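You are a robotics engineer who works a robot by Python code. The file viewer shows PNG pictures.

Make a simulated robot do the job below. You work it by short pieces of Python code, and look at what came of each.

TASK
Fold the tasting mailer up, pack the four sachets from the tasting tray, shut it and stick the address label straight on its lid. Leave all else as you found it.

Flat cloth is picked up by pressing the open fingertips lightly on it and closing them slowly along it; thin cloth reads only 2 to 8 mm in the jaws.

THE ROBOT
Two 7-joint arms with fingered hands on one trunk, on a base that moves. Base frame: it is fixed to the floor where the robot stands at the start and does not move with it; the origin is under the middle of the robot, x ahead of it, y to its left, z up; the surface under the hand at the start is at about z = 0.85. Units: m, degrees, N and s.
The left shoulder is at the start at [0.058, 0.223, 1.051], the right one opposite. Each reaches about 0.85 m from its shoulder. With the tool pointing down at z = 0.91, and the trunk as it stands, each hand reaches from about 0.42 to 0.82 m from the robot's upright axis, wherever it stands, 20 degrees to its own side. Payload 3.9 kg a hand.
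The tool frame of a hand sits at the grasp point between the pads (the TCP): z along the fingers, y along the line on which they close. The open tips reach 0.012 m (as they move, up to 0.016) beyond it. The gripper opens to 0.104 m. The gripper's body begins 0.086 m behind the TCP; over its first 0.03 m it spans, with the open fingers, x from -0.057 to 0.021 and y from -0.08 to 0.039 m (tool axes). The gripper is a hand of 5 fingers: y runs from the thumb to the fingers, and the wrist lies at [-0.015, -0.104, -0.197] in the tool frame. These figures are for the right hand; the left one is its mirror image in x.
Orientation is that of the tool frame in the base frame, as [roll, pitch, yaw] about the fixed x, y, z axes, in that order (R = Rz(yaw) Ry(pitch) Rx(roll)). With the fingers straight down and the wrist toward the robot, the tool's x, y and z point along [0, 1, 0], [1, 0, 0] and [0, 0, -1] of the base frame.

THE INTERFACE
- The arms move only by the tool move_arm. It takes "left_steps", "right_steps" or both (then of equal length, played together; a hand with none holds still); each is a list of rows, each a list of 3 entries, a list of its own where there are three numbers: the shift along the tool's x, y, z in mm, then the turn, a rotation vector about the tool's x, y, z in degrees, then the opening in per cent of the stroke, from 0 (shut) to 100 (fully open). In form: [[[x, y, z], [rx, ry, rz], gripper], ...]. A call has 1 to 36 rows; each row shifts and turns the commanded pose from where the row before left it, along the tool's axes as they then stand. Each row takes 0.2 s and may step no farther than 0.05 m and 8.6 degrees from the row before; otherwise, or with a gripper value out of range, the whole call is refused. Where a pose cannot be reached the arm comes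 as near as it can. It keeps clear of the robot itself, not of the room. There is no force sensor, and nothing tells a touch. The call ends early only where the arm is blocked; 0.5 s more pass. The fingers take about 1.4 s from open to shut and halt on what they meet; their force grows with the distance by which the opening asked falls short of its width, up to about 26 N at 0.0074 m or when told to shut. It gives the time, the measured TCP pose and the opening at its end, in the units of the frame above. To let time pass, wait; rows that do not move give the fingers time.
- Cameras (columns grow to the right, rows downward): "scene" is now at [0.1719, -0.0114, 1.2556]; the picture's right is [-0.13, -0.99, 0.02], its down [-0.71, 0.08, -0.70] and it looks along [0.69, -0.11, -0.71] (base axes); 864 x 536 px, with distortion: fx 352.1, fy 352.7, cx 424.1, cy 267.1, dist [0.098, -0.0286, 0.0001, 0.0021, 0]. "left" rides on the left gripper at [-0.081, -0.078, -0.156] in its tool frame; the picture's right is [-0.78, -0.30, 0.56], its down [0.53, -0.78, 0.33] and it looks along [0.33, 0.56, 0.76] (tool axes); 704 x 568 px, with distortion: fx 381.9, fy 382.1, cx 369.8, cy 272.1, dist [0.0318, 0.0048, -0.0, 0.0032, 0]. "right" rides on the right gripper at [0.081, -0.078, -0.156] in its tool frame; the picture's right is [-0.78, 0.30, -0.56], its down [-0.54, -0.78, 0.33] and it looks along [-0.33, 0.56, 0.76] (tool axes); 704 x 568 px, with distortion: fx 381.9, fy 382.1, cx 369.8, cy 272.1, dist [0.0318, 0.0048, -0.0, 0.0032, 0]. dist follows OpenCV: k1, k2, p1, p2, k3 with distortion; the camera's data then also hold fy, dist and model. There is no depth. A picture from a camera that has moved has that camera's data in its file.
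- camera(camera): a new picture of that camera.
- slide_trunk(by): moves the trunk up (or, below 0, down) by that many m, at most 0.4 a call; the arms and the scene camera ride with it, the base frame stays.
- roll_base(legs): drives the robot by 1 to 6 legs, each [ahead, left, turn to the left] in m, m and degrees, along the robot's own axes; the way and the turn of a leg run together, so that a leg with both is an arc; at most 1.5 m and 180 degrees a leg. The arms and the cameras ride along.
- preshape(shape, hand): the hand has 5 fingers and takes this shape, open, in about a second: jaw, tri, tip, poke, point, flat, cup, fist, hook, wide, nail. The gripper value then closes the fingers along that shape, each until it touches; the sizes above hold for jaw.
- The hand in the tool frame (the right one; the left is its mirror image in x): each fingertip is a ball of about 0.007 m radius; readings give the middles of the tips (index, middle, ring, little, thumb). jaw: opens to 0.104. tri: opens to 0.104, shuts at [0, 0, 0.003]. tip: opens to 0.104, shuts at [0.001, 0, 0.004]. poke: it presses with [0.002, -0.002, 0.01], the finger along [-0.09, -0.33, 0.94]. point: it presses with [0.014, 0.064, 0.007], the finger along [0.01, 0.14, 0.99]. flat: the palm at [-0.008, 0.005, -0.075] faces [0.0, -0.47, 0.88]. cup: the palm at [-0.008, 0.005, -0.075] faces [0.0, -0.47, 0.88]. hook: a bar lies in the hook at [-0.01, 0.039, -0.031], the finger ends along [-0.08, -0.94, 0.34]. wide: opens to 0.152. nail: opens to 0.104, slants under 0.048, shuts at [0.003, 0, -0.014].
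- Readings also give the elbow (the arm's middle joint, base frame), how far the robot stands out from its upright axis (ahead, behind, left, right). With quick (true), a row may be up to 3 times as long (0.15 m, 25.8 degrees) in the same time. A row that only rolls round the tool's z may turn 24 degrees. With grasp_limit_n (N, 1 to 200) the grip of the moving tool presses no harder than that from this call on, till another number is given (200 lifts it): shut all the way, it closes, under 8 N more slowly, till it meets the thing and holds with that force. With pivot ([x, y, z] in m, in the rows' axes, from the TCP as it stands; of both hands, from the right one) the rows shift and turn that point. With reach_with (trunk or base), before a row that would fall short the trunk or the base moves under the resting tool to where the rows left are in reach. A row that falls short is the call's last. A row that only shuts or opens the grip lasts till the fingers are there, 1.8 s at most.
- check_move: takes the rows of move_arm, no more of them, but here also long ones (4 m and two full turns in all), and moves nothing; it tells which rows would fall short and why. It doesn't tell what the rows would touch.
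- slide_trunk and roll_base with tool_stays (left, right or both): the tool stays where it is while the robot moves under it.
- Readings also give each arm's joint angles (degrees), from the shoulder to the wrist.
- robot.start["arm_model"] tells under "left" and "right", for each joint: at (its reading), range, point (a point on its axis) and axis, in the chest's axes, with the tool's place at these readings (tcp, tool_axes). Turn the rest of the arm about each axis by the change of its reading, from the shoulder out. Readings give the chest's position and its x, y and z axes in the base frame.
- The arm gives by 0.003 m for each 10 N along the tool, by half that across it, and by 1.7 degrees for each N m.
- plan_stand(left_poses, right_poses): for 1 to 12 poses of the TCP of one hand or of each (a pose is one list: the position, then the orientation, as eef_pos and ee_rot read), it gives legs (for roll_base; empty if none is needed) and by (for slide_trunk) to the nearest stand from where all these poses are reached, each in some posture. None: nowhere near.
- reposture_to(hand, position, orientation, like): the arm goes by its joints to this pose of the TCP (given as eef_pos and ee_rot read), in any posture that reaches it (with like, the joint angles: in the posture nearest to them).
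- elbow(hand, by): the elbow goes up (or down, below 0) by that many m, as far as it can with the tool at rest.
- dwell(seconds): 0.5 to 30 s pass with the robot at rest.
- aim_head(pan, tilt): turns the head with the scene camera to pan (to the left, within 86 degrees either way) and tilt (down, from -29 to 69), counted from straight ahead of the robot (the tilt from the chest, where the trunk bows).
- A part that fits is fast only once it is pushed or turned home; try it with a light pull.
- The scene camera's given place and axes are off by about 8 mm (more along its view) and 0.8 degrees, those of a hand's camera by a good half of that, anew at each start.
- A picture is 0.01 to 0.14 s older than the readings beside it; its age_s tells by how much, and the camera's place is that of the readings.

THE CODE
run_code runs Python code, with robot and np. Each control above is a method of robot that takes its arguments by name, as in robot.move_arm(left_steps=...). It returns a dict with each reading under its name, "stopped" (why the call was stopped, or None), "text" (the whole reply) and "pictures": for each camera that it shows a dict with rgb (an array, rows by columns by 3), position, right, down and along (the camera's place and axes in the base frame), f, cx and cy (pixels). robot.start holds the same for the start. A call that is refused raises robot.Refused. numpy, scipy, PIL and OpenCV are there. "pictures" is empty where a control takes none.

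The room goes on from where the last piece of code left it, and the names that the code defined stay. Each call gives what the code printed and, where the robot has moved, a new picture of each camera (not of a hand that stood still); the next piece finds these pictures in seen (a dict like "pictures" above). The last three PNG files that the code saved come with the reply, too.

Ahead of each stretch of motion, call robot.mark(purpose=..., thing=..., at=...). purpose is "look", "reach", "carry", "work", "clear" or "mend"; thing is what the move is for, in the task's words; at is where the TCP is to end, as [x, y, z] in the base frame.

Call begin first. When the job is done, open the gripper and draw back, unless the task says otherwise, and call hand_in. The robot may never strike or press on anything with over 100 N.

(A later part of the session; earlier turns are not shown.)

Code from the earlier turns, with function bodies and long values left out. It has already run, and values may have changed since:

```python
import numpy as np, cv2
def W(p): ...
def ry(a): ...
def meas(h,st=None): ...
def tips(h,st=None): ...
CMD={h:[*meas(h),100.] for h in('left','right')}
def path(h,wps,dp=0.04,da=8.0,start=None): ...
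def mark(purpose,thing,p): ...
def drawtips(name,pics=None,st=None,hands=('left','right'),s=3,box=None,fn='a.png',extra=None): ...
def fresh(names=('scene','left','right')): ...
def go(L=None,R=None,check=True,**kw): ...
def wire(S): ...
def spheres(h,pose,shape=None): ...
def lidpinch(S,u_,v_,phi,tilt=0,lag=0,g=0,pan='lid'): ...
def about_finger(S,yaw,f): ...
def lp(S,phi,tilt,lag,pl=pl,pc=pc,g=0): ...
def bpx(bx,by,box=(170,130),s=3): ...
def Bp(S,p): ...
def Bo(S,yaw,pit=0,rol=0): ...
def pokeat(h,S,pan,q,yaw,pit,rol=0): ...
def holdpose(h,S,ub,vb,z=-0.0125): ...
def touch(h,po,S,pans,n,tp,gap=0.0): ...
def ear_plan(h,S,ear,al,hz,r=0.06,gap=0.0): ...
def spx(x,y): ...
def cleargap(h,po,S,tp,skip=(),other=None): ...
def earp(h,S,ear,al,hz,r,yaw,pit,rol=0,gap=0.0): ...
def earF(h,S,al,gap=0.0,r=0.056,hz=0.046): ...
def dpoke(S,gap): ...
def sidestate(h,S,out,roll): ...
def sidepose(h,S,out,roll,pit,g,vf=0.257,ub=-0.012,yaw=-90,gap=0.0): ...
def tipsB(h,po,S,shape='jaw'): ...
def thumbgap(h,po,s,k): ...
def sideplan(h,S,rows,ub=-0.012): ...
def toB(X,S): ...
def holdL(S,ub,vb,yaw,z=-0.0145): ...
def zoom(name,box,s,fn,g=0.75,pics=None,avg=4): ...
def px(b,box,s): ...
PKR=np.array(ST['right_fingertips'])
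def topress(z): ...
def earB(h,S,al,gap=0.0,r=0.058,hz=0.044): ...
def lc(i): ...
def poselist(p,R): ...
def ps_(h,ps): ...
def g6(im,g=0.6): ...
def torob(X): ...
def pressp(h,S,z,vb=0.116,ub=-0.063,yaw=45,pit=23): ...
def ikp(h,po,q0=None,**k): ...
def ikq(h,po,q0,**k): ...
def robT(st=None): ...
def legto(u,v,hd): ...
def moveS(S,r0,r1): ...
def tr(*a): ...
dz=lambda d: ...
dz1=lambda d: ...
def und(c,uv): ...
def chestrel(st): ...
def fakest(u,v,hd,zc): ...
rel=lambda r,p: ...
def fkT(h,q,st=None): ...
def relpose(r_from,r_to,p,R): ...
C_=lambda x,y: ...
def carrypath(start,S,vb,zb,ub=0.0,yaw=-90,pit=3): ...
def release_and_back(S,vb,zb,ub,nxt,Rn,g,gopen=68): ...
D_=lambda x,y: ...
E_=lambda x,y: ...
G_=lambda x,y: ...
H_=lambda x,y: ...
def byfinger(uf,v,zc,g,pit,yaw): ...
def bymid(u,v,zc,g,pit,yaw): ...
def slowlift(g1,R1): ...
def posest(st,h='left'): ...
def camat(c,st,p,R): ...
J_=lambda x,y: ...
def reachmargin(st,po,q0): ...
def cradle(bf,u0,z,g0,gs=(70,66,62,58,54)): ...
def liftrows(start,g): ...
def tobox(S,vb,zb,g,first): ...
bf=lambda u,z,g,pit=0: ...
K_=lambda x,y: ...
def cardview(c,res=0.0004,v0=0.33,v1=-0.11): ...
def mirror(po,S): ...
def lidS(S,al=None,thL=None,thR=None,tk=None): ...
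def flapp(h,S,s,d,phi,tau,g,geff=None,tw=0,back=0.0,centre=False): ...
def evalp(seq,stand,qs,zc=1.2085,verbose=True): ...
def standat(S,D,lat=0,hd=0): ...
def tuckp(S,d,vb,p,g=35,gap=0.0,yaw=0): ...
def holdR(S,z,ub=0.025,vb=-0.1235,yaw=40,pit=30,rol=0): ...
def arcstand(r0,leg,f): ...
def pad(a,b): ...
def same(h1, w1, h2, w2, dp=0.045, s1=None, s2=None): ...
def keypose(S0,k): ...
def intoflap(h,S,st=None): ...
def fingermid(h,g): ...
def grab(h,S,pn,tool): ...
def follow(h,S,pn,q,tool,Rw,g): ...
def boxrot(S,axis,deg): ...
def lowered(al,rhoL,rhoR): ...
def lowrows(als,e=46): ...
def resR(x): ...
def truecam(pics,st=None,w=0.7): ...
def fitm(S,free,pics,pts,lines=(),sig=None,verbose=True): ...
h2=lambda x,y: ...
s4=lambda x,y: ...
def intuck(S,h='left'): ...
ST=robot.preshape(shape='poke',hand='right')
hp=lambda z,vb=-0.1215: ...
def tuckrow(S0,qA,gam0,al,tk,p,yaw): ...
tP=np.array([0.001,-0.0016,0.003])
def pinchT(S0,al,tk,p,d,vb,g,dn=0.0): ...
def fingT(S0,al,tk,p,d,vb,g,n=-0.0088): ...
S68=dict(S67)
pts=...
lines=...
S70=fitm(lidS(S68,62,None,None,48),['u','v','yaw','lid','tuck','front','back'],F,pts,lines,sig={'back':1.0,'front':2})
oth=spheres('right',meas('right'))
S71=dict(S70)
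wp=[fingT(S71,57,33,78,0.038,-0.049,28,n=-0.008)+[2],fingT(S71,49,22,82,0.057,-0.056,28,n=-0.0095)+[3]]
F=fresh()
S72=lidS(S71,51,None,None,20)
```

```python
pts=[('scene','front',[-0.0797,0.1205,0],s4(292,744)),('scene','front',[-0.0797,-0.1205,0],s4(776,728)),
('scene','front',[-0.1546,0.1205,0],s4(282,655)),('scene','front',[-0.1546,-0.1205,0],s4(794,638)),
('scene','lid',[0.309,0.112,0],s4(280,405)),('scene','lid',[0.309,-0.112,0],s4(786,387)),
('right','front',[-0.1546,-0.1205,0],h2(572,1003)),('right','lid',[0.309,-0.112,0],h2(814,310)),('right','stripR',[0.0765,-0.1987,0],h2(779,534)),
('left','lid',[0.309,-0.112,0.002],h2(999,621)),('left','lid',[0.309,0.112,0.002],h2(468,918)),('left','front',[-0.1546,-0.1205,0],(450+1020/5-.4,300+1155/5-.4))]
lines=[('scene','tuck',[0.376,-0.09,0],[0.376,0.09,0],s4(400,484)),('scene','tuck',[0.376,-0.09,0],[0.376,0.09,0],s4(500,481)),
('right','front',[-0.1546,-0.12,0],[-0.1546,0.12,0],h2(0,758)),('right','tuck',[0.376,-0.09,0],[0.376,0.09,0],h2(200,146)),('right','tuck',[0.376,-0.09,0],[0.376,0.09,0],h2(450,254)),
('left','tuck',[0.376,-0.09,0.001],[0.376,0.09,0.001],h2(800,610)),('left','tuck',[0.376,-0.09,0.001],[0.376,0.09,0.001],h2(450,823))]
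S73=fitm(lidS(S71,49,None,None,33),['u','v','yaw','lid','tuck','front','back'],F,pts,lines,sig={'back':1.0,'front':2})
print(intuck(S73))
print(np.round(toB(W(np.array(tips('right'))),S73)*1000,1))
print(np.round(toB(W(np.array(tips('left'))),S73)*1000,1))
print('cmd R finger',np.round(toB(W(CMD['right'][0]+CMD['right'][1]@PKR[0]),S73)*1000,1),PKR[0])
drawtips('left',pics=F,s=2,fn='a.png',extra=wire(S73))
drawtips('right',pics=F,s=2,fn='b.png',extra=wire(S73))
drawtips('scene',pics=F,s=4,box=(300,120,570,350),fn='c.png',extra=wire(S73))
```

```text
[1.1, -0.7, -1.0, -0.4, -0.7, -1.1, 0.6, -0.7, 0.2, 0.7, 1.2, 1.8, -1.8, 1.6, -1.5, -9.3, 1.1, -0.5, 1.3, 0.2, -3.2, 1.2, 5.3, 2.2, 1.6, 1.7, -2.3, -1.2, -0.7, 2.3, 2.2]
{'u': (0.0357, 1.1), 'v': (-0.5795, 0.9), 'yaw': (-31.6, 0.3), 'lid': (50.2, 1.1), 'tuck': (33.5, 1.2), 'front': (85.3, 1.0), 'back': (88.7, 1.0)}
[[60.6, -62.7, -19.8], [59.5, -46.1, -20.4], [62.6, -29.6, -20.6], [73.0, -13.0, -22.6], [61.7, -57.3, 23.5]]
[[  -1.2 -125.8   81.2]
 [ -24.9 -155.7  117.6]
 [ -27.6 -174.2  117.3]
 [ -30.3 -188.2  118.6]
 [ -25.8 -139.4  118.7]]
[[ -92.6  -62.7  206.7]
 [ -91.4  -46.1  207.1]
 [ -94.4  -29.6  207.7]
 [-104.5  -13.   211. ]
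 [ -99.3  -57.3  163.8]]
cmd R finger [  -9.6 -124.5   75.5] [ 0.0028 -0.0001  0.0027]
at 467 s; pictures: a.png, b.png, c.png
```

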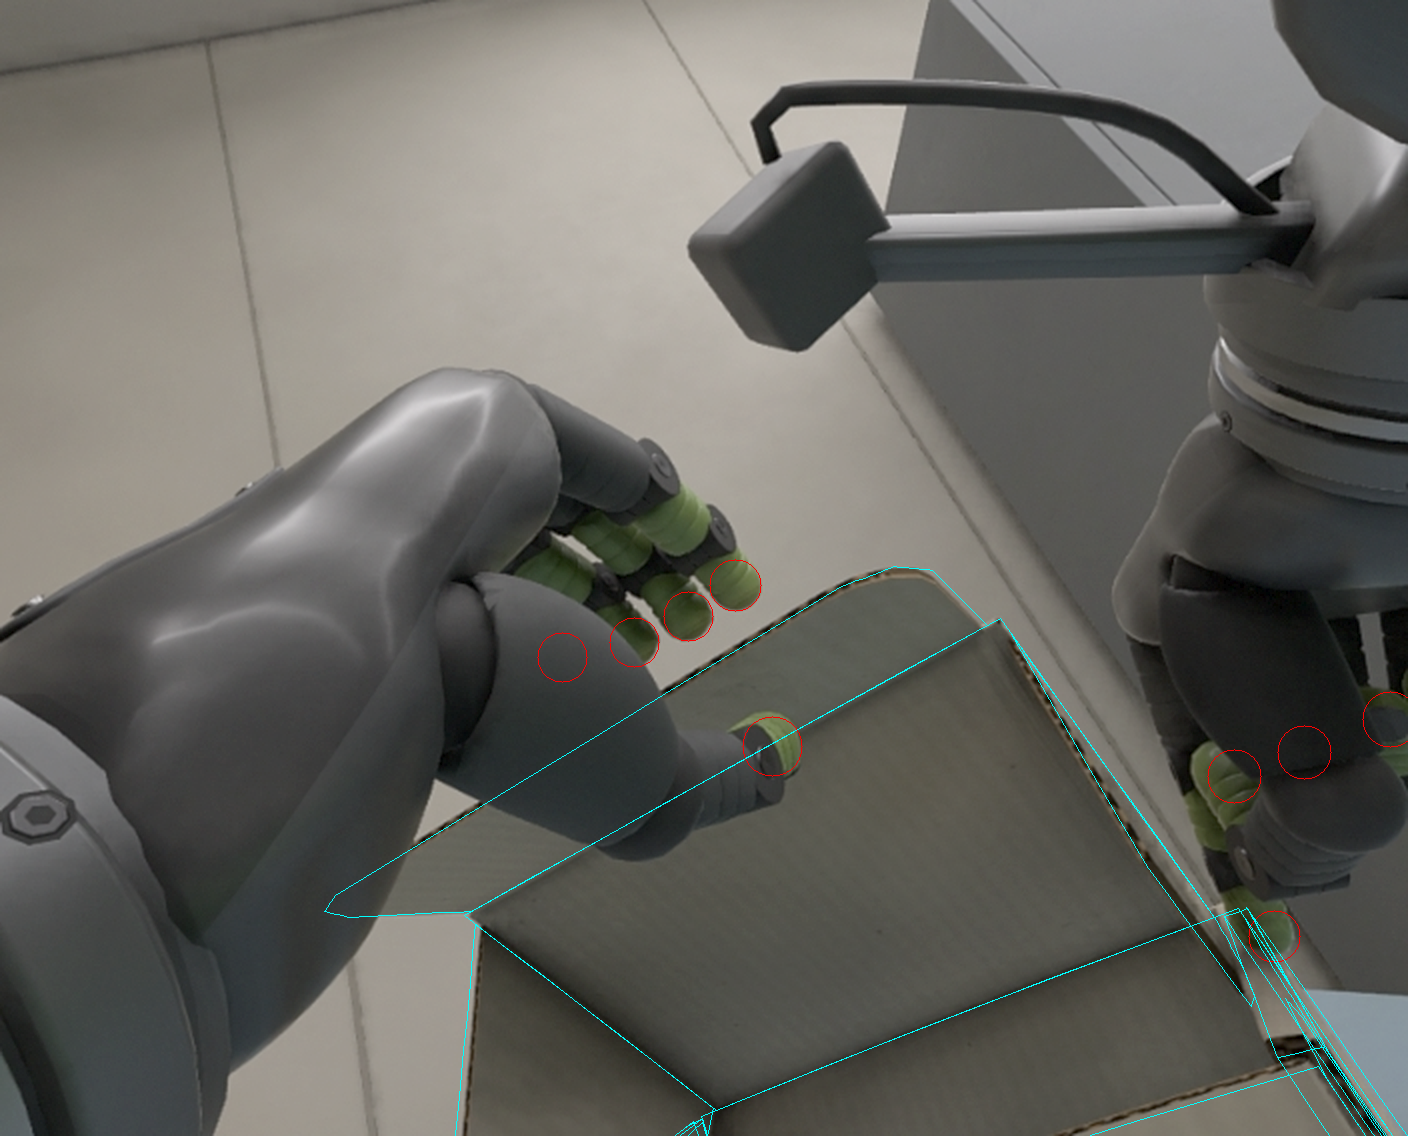

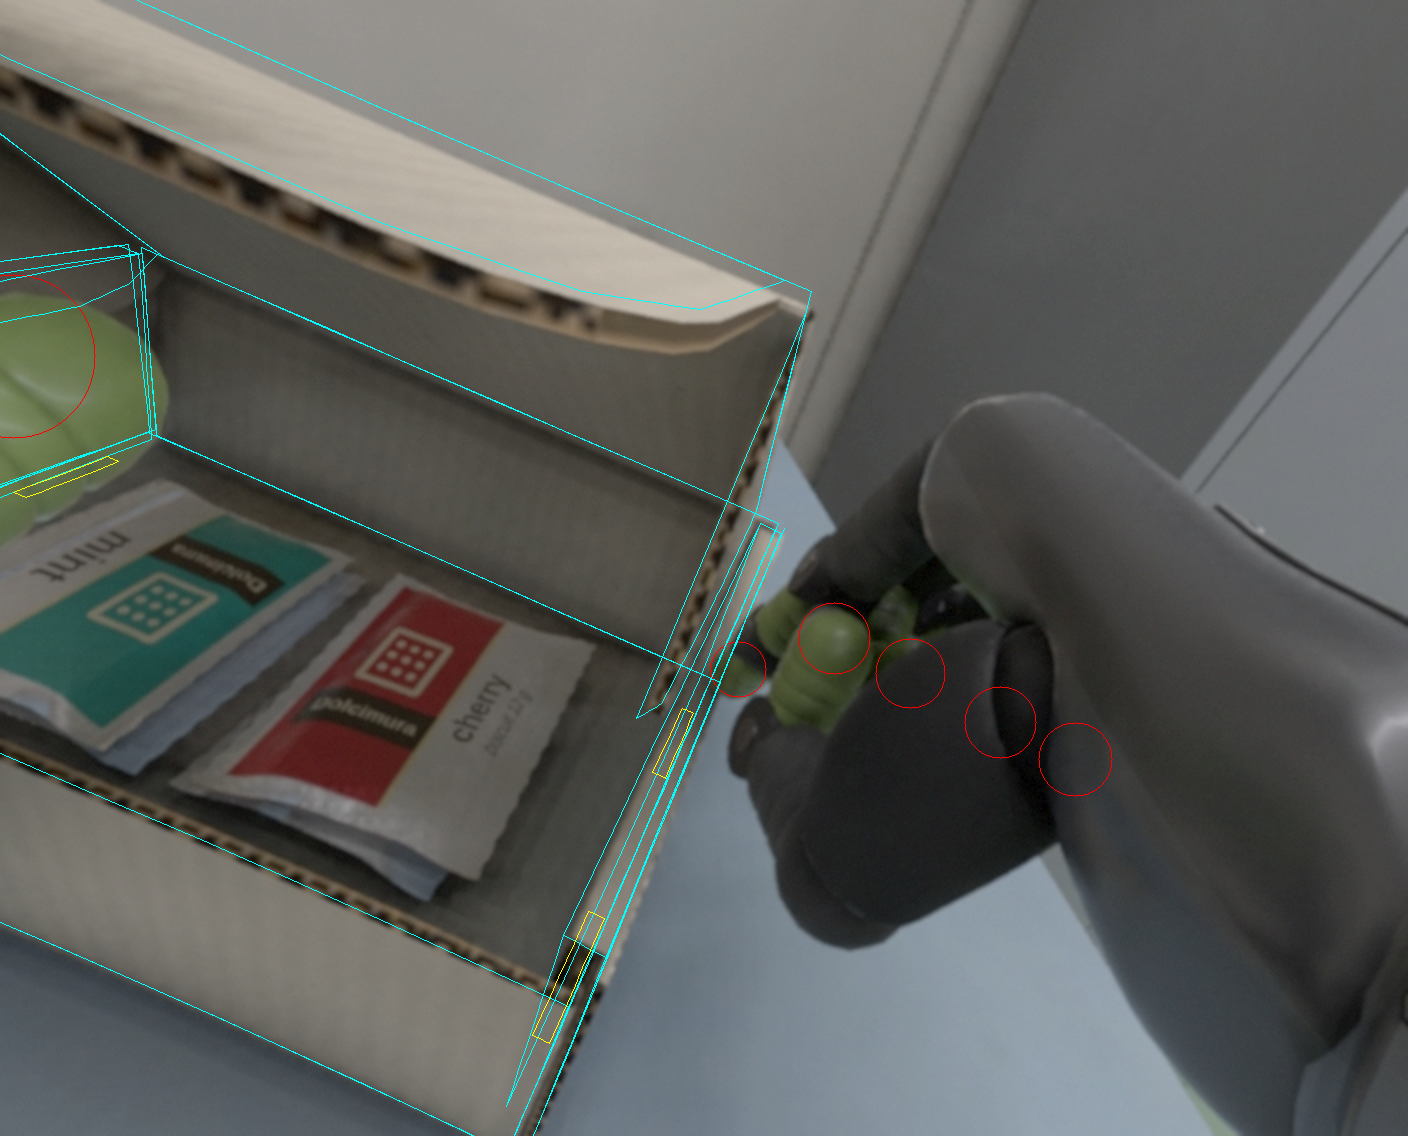

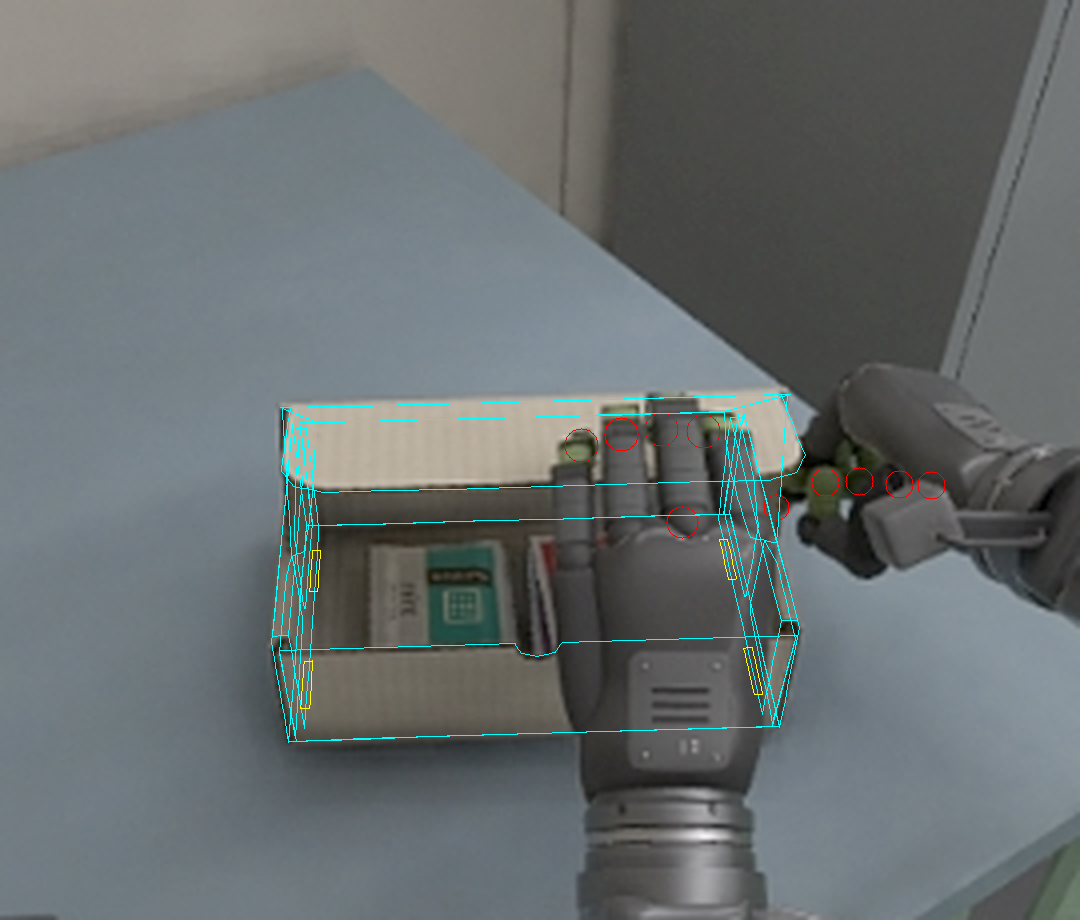

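```python
S74=dict(S73); S74['back']=89.5; S74=lidS(S74,49,None,None,34)
qR=ST['right_joint angles']
print(np.round(robot.start['arm_model']['right']['range']))
Ls=[(spheres('left',fingT(S74,al,tk,p,0.05,-0.05,10),'jaw'),lidS(S74,al,None,None,tk)) for al,tk,p in((48,34,84),(42,78,88),(60,100,62))]
res=[]
for yaw in (0,15,30,45,60,75,90,105):
  for pit in (0,10,20,30,45):
    for rol in (-15,0,15,30,45):
      po=holdR(S74,0.060,0.088,-0.058,yaw,pit,rol)
      cg=min(cleargap('right',po,S,PKR,skip=(('index','back'),),other=o) for o,S in Ls)
      if cg[0]<3: continue
      r_=ikq('right',po,qR)
      res.append((round(r_[1],1),yaw,pit,rol,cg,np.round(r_[0]).tolist(),round(r_[4]),np.round(r_[2],2)))
for x in sorted(res,key=lambda x:(x[0]>1,-x[4][0]))[:25]: print(x)
print(set(spheres('right',CMD['right'],PKR)[2]))
```

```text
[[ -66.  170.]
 [ -23.  147.]
 [-147.  147.]
 [   2.  144.]
 [-164.  164.]
 [-115.  115.]
 [-172.  172.]]
{np.str_('little1'), np.str_('flange'), np.str_('wrist'), np.str_('index1'), np.str_('bracket'), np.str_('index3'), np.str_('thumb3'), np.str_('thumb1'), np.str_('middle1'), np.str_('camera'), np.str_('ring2'), np.str_('middle2'), np.str_('little3'), np.str_('ring3'), np.str_('index2'), np.str_('middle3'), np.str_('palm'), np.str_('thumb2'), np.str_('ring1'), np.str_('little2')}
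at 467 s; pictures: none, as the robot has not moved
```

```python
res=[]
for yaw in (0,15,30,45,60,75,90,105):
  for pit in (0,10,20,30,45):
    for rol in (-15,0,15,30,45):
      po=holdR(S74,0.060,0.088,-0.058,yaw,pit,rol)
      cg=min(cleargap('right',po,S,PKR,skip=(('index3','back'),('index3','lid')),other=o) for o,S in Ls)
      if cg[0]<1: continue
      r_=ikq('right',po,qR)
      res.append((round(r_[1],1),yaw,pit,rol,cg,np.round(r_[0]).tolist(),round(r_[4]),np.round(r_[2],2)))
for x in sorted(res,key=lambda x:(x[0]>1,-x[4][0]))[:25]: print(x)
print(len(res))
```

```text
(np.float64(171.7), 75, 0, 45, (7, 'index2|back'), [80.0, 3.0, -81.0, 7.0, 128.0, -84.0, -57.0], 5, array([-0.32, -0.59,  0.3 ]))
(np.float64(171.2), 75, 10, 45, (7, 'index2|back'), [79.0, 4.0, -87.0, 7.0, 143.0, -84.0, -63.0], 5, array([-0.33, -0.6 ,  0.29]))
(np.float64(172.9), 75, 20, 45, (6, 'index2|back'), [78.0, 5.0, -95.0, 7.0, 159.0, -85.0, -69.0], 5, array([-0.33, -0.6 ,  0.28]))
(np.float64(176.9), 75, 30, 45, (6, 'index2|back'), [76.0, 6.0, -103.0, 7.0, -6.0, 86.0, 104.0], 5, array([-0.34, -0.61,  0.27]))
(np.float64(186.5), 75, 45, 45, (5, 'index2|back'), [73.0, 7.0, -92.0, 7.0, -5.0, 89.0, 97.0], 5, array([-0.35, -0.61,  0.25]))
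(np.float64(200.2), 90, 0, 45, (5, 'index2|back'), [82.0, 1.0, -88.0, 7.0, 130.0, -91.0, -67.0], 5, array([-0.31, -0.58,  0.3 ]))
(np.float64(203.6), 90, 10, 45, (5, 'index2|back'), [80.0, 2.0, -84.0, 7.0, 134.0, -92.0, -71.0], 5, array([-0.32, -0.59,  0.3 ]))
(np.float64(208.6), 90, 20, 45, (5, 'index2|back'), [79.0, 4.0, -98.0, 7.0, 155.0, -93.0, -76.0], 5, array([-0.33, -0.6 ,  0.29]))
(np.float64(215.1), 90, 30, 45, (5, 'index2|back'), [77.0, 5.0, -80.0, 7.0, 145.0, -95.0, -79.0], 5, array([-0.33, -0.6 ,  0.28]))
(np.float64(227.3), 90, 45, 45, (5, 'index2|back'), [75.0, 6.0, -97.0, 7.0, -6.0, 98.0, 95.0], 5, array([-0.34, -0.61,  0.26]))
(np.float64(135.8), 75, 0, 30, (4, 'thumb2|back'), [82.0, 1.0, -90.0, 7.0, 133.0, -78.0, -65.0], 5, array([-0.32, -0.59,  0.3 ]))
(np.float64(265.1), 105, 45, 45, (4, 'index2|back'), [77.0, 4.0, -101.0, 7.0, -10.0, 107.0, 91.0], 5, array([-0.33, -0.6 ,  0.27]))
(np.float64(249.3), 105, 30, 45, (3, 'index2|back'), [80.0, 3.0, -106.0, 7.0, 163.0, -103.0, -87.0], 1, array([-0.32, -0.59,  0.29]))
(np.float64(139.2), 60, 0, 45, (2, 'thumb2|back'), [79.0, 4.0, -88.0, 7.0, 141.0, -76.0, -49.0], 5, array([-0.33, -0.6 ,  0.29]))
(np.float64(133.5), 75, 10, 30, (2, 'thumb2|back'), [80.0, 3.0, -85.0, 7.0, 136.0, -78.0, -71.0], 5, array([-0.32, -0.6 ,  0.3 ]))
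(np.float64(161.4), 90, 0, 30, (2, 'index2|back'), [83.0, -0.0, -94.0, 7.0, 133.0, -84.0, -75.0], 5, array([-0.31, -0.58,  0.31]))
(np.float64(164.0), 90, 10, 30, (2, 'index2|back'), [82.0, 2.0, -106.0, 7.0, 153.0, -85.0, -80.0], 5, array([-0.32, -0.59,  0.3 ]))
(np.float64(168.5), 90, 20, 30, (2, 'index2|back'), [81.0, 3.0, -104.0, 7.0, -20.0, 86.0, 95.0], 5, array([-0.33, -0.6 ,  0.29]))
(np.float64(174.7), 90, 30, 30, (2, 'index2|back'), [78.0, 5.0, -99.0, 7.0, -17.0, 88.0, 92.0], 5, array([-0.33, -0.6 ,  0.28]))
(np.float64(186.9), 90, 45, 30, (2, 'index2|back'), [74.0, 7.0, -87.0, 7.0, -16.0, 91.0, 87.0], 5, array([-0.34, -0.61,  0.26]))
(np.float64(230.7), 105, 10, 45, (2, 'index2|back'), [82.0, -0.0, -96.0, 7.0, 137.0, -99.0, -81.0], 5, array([-0.31, -0.58,  0.3 ]))
(np.float64(239.6), 105, 20, 45, (2, 'index2|back'), [82.0, 1.0, -106.0, 7.0, 155.0, -101.0, -85.0], 5, array([-0.32, -0.59,  0.3 ]))
(np.float64(226.0), 105, 45, 30, (2, 'index2|back'), [77.0, 5.0, -103.0, 7.0, -7.0, 100.0, 83.0], 5, array([-0.33, -0.6 ,  0.27]))
(np.float64(222.9), 105, 0, 45, (1, 'index2|back'), [84.0, -2.0, -103.0, 7.0, 136.0, -97.0, -78.0], 5, array([-0.31, -0.57,  0.31]))
(np.float64(209.6), 105, 30, 30, (1, 'index2|back'), [81.0, 3.0, -110.0, 7.0, -13.0, 96.0, 85.0], 5, array([-0.32, -0.6 ,  0.29]))
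25
at 467 s; pictures: none, as the robot has not moved
```

```python
hp2=lambda z,vb=-0.1213,ub=0.0: holdR(S74,z,ub,vb,3.5,24,22)
wr=[hp2(0.084,-0.1255,-0.006)+[1],hp2(0.091,-0.1245,-0.004)+[1],hp2(0.091,-0.1213)+[1],hp2(0.085,-0.1213)+[2],hp2(0.0765,-0.1198,0.001)+[2]]
R_=path('right',wr)
pl=pinchT(S74,49,34,89,0.054,-0.056,28)
L_=path('left',[pl+[len(R_)]])
print(len(R_),len(L_),tP)
mark('mend','mailer side wall',wr[-1][0])
r=go(L=L_,R=R_)
F=fresh()
print(np.round(toB(W(np.array(tips('right'))),S74)*1000,1)[0]); print(intuck(S74))
zoom('left',(450,300,704,568),4,'c.png')
drawtips('left',pics=F,s=2,fn='a.png',extra=wire(S74))
drawtips('scene',pics=F,s=4,box=(300,120,570,350),fn='b.png',extra=wire(S74))
```

```text
7 7 [ 0.001  -0.0016  0.003 ]
t 468.6
left jaw p [-0.0741 -0.5789  0.188 ] err mm [-1.   0.6  0.4] rot [ 0.1 -0.1  0.2] w 0.0294 elbow [-0.12 -0.19  0.17] q [57.1, 4.1, -98.4, 81.3, -68.6, -95.2, 103.5]
   tips tool [[-6.1, 21.1, 3.6], [10.6, 21.6, 3.9], [26.9, 21.6, 0.1], [43.0, 23.4, -11.1], [-1.0, -22.3, 2.8]]
   tips bench [[-74.0, -586.2, 209.0], [-64.9, -572.2, 209.6], [-59.6, -556.3, 209.7], [-60.7, -536.8, 211.8], [-72.6, -580.9, 165.6]]
right poke p [-0.0294 -0.6849  0.0859] err mm [-1.1  0.1  8. ] rot [-0.5  0.6  0. ] w 0.0001 elbow [-0.52 -0.72  0.25] q [64.1, 42.8, -77.6, 87.7, 28.2, -25.1, 70.3]
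   tips tool [[2.0, -0.4, 3.2], [-8.6, -3.6, -46.6], [-25.1, -7.0, -54.8], [-36.8, -9.7, -62.5], [6.8, -3.1, -41.2]]
   tips bench [[-27.5, -682.5, 83.8], [-59.0, -698.4, 120.5], [-70.9, -712.9, 120.2], [-80.5, -723.4, 121.4], [-51.3, -684.1, 121.6]]
[   0.  -120.8   83.8]
[[57.0, -63.2, -23.3], [56.7, -46.5, -23.9], [60.4, -30.1, -23.5], [71.7, -14.0, -24.2], [53.3, -57.9, 20.0]]
at 469 s; pictures: scene, right, left, c.png, a.png, b.png
```

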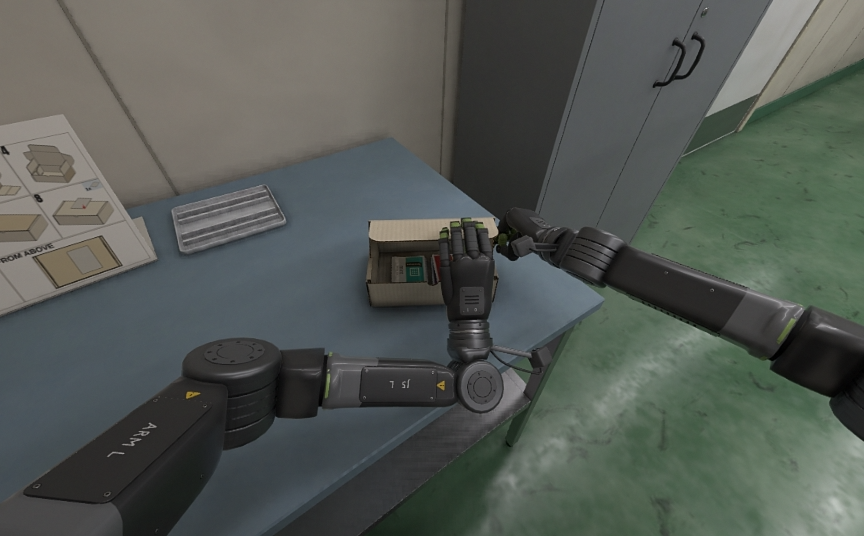

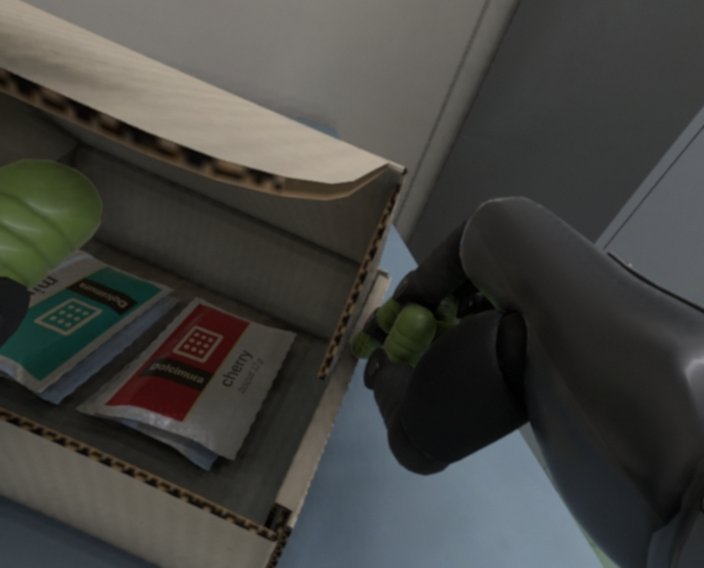

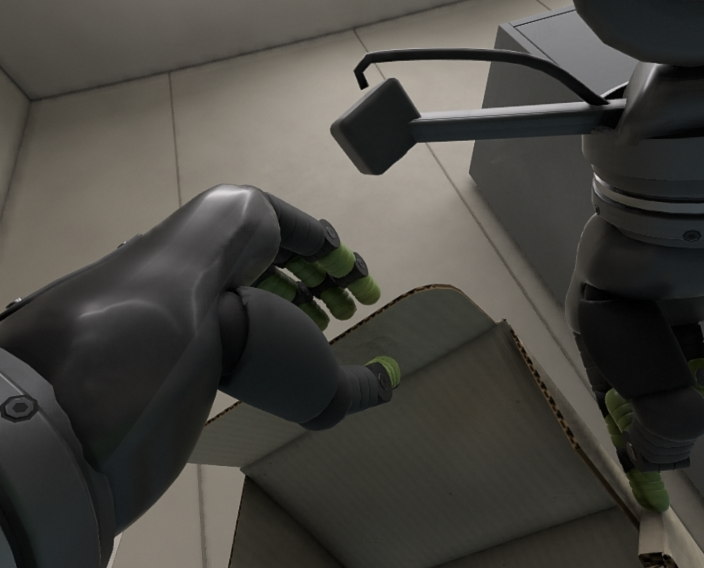

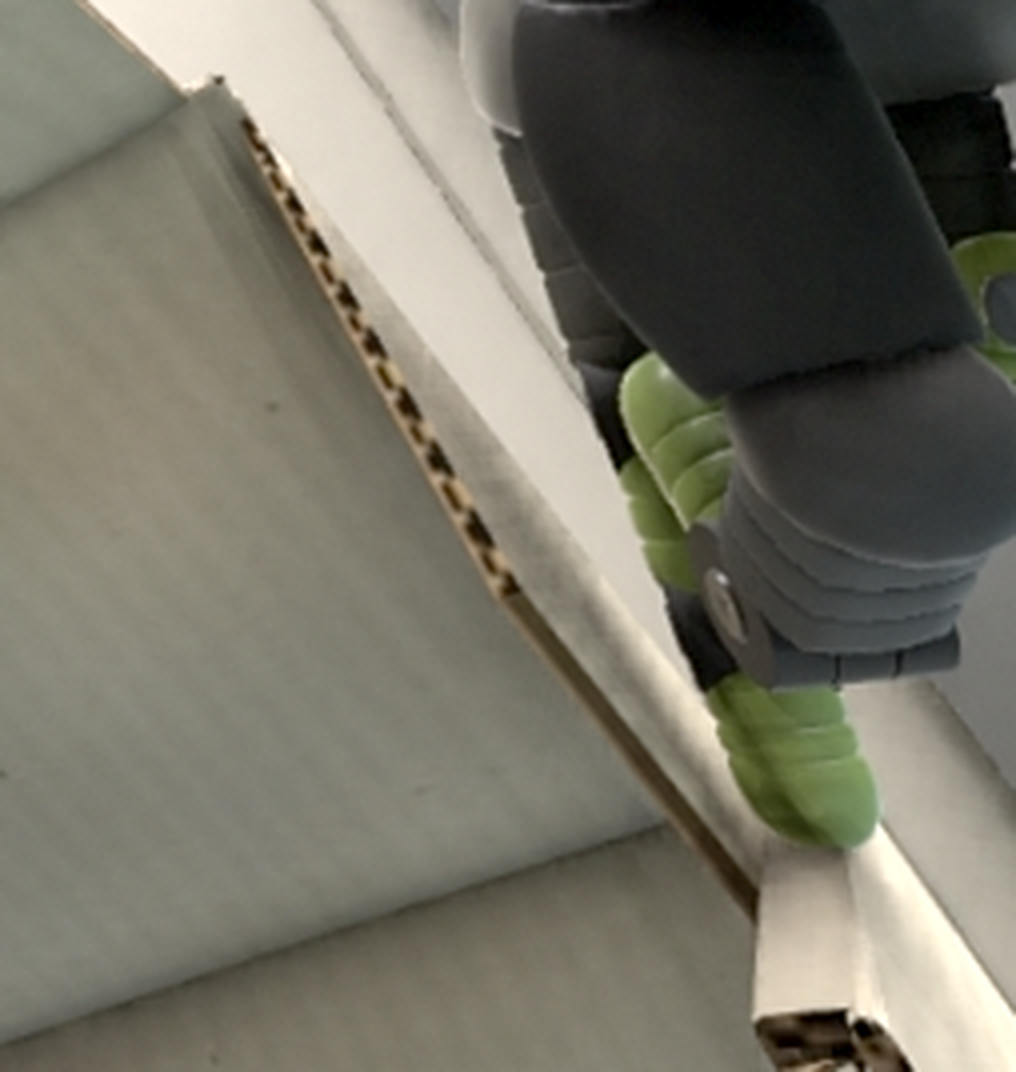

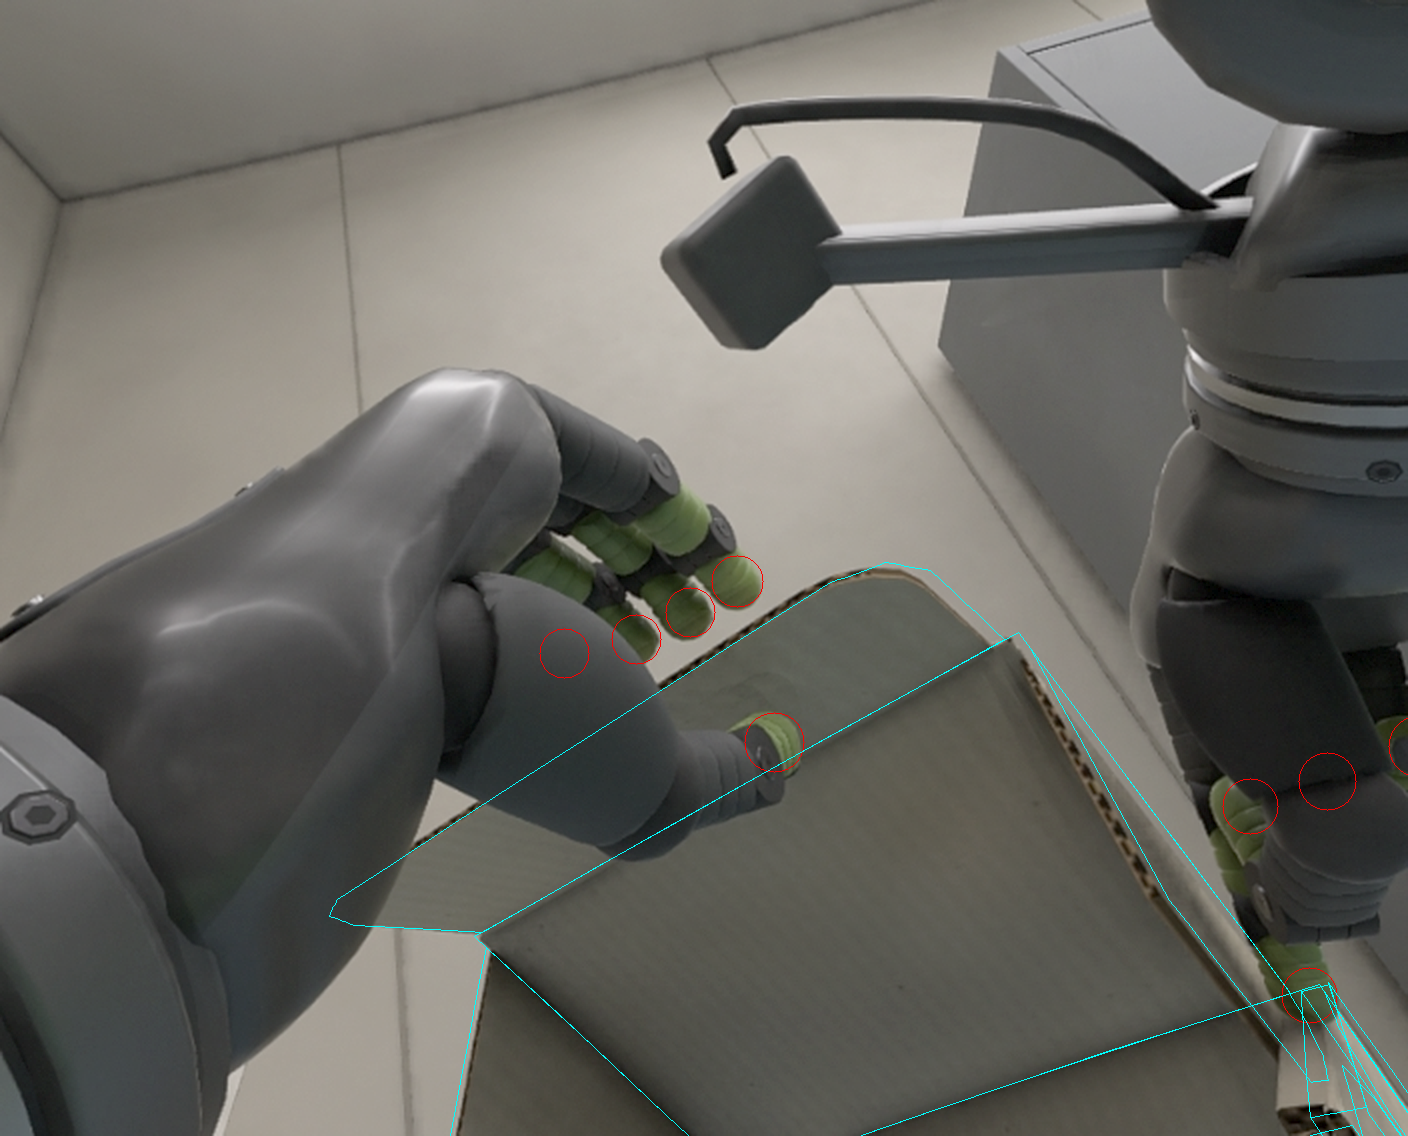

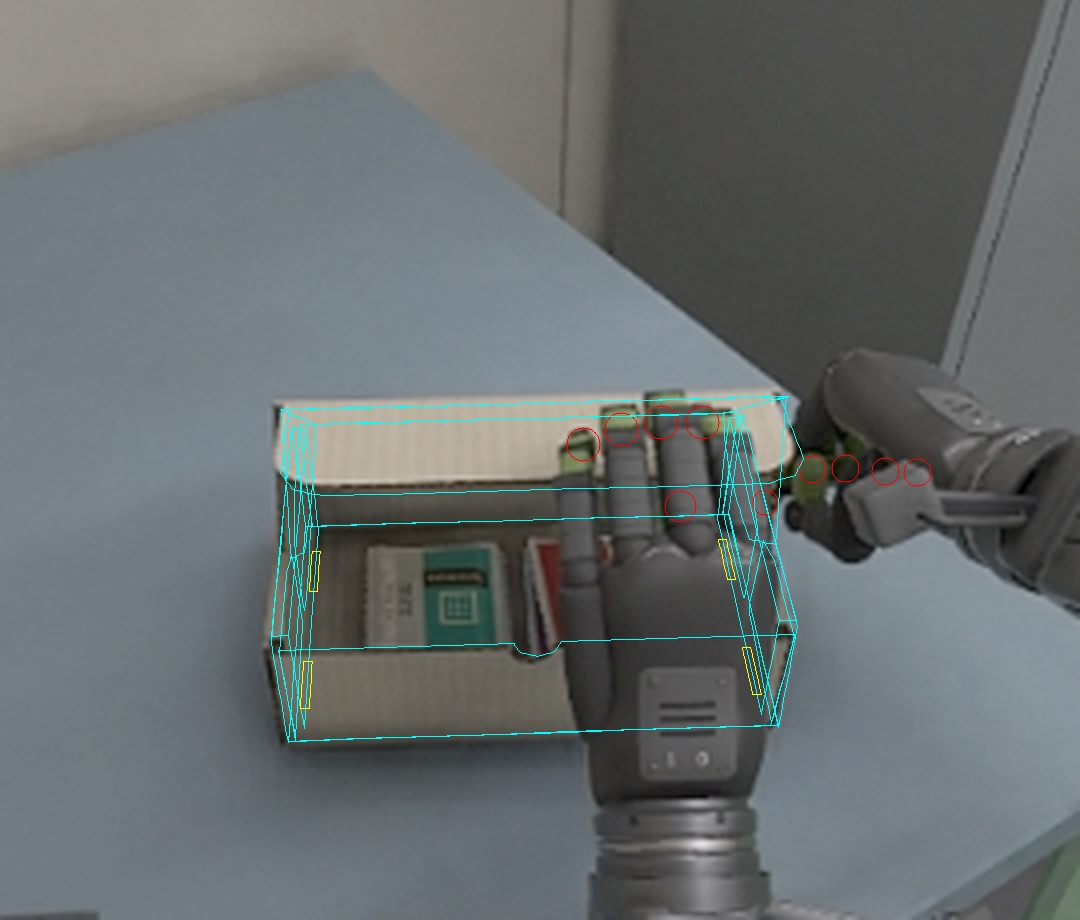

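```python
S75=dict(S74); b=Bp(S74,[0.0,0.003,0]); S75['u'],S75['v']=b[0],b[1]
c=CMD['left']
mark('work','mailer tuck flap',pinchT(S75,41,70,90,0.053,-0.059,0)[0])
r=go(L=[[c[0],c[1],0],[c[0],c[1],0]],grasp_limit_n=12)
wp=[pinchT(S75,al,tk,p,0.053,-0.059,0)+[2] for al,tk,p in((45,46,90),(42,58,91),(41,70,90))]
r=go(L=path('left',wp))
F=fresh()
S76=lidS(S75,43,None,None,63)
drawtips('left',pics=F,s=2,fn='a.png',extra=wire(S76))
drawtips('right',pics=F,s=2,fn='b.png',extra=wire(S76))
drawtips('scene',pics=F,s=4,box=(300,120,570,350),fn='c.png',extra=wire(S76))
print(intuck(S76))
```

```text
t 471.2
left jaw p [-0.0738 -0.5786  0.1883] err mm [-0.6  0.9  0.7] rot [0.1 0.1 0.2] w 0.0002 elbow [-0.12 -0.19  0.17] q [57.2, 4.2, -98.4, 81.4, -68.6, -95.2, 103.3]
   tips tool [[-6.0, 5.0, 5.0], [10.4, 6.5, 2.1], [27.9, 6.4, 0.0], [42.1, 2.5, -12.6], [-0.8, -7.4, 2.5]]
   tips bench [[-72.6, -586.4, 193.2], [-66.5, -571.0, 194.8], [-59.1, -554.9, 194.8], [-62.5, -536.2, 191.2], [-72.2, -580.5, 180.9]]
right poke p [-0.0283 -0.6863  0.0846] err mm [ 0.  -1.2  6.7] rot [-0.7  0.6  0.1] w 0.0001 elbow [-0.52 -0.71  0.24] q [63.9, 42.7, -77.5, 87.4, 28.0, -24.9, 70.4]
   tips tool [[0.8, 5.7, 4.3], [-8.6, -3.6, -46.6], [-25.1, -7.0, -54.8], [-36.8, -9.7, -62.5], [6.8, -3.1, -41.2]]
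   tips bench [[-21.2, -687.4, 83.6], [-58.0, -699.7, 119.1], [-69.9, -714.1, 118.8], [-79.6, -724.6, 120.0], [-50.2, -685.4, 120.2]]
t 472.9
left jaw p [-0.0598 -0.5869  0.1801] err mm [-2.9  2.6  2.9] rot [-0.2 -0.1 -0.4] w 0.0 elbow [-0.12 -0.2   0.17] q [56.7, 2.9, -98.0, 75.3, -69.8, -93.9, 108.2]
   tips tool [[-6.0, 5.0, 5.0], [10.4, 6.5, 2.1], [27.1, 6.5, 0.2], [43.0, 2.9, -13.0], [0.5, -8.1, 3.3]]
   tips bench [[-58.7, -594.6, 185.2], [-52.5, -579.1, 186.5], [-45.4, -563.9, 186.4], [-48.3, -543.5, 182.7], [-56.7, -588.3, 172.0]]
right poke p [-0.0285 -0.6867  0.0849] err mm [-0.2 -1.7  7. ] rot [-0.8  0.3  0.2] w 0.0001 elbow [-0.52 -0.71  0.24] q [63.9, 42.7, -77.4, 87.3, 27.9, -25.0, 70.4]
   tips tool [[2.2, 2.7, 4.1], [-8.6, -3.6, -46.6], [-25.1, -7.0, -54.8], [-36.8, -9.7, -62.5], [6.8, -3.1, -41.2]]
   tips bench [[-23.6, -685.3, 83.3], [-58.3, -699.9, 119.5], [-70.3, -714.3, 119.2], [-80.0, -724.7, 120.5], [-50.4, -685.6, 120.6]]
[[47.2, -65.3, -7.9], [49.5, -48.8, -10.0], [51.4, -32.1, -10.4], [65.1, -16.2, -10.4], [52.4, -58.9, 4.3]]
at 473 s; pictures: scene, left, a.png, b.png, c.png
```

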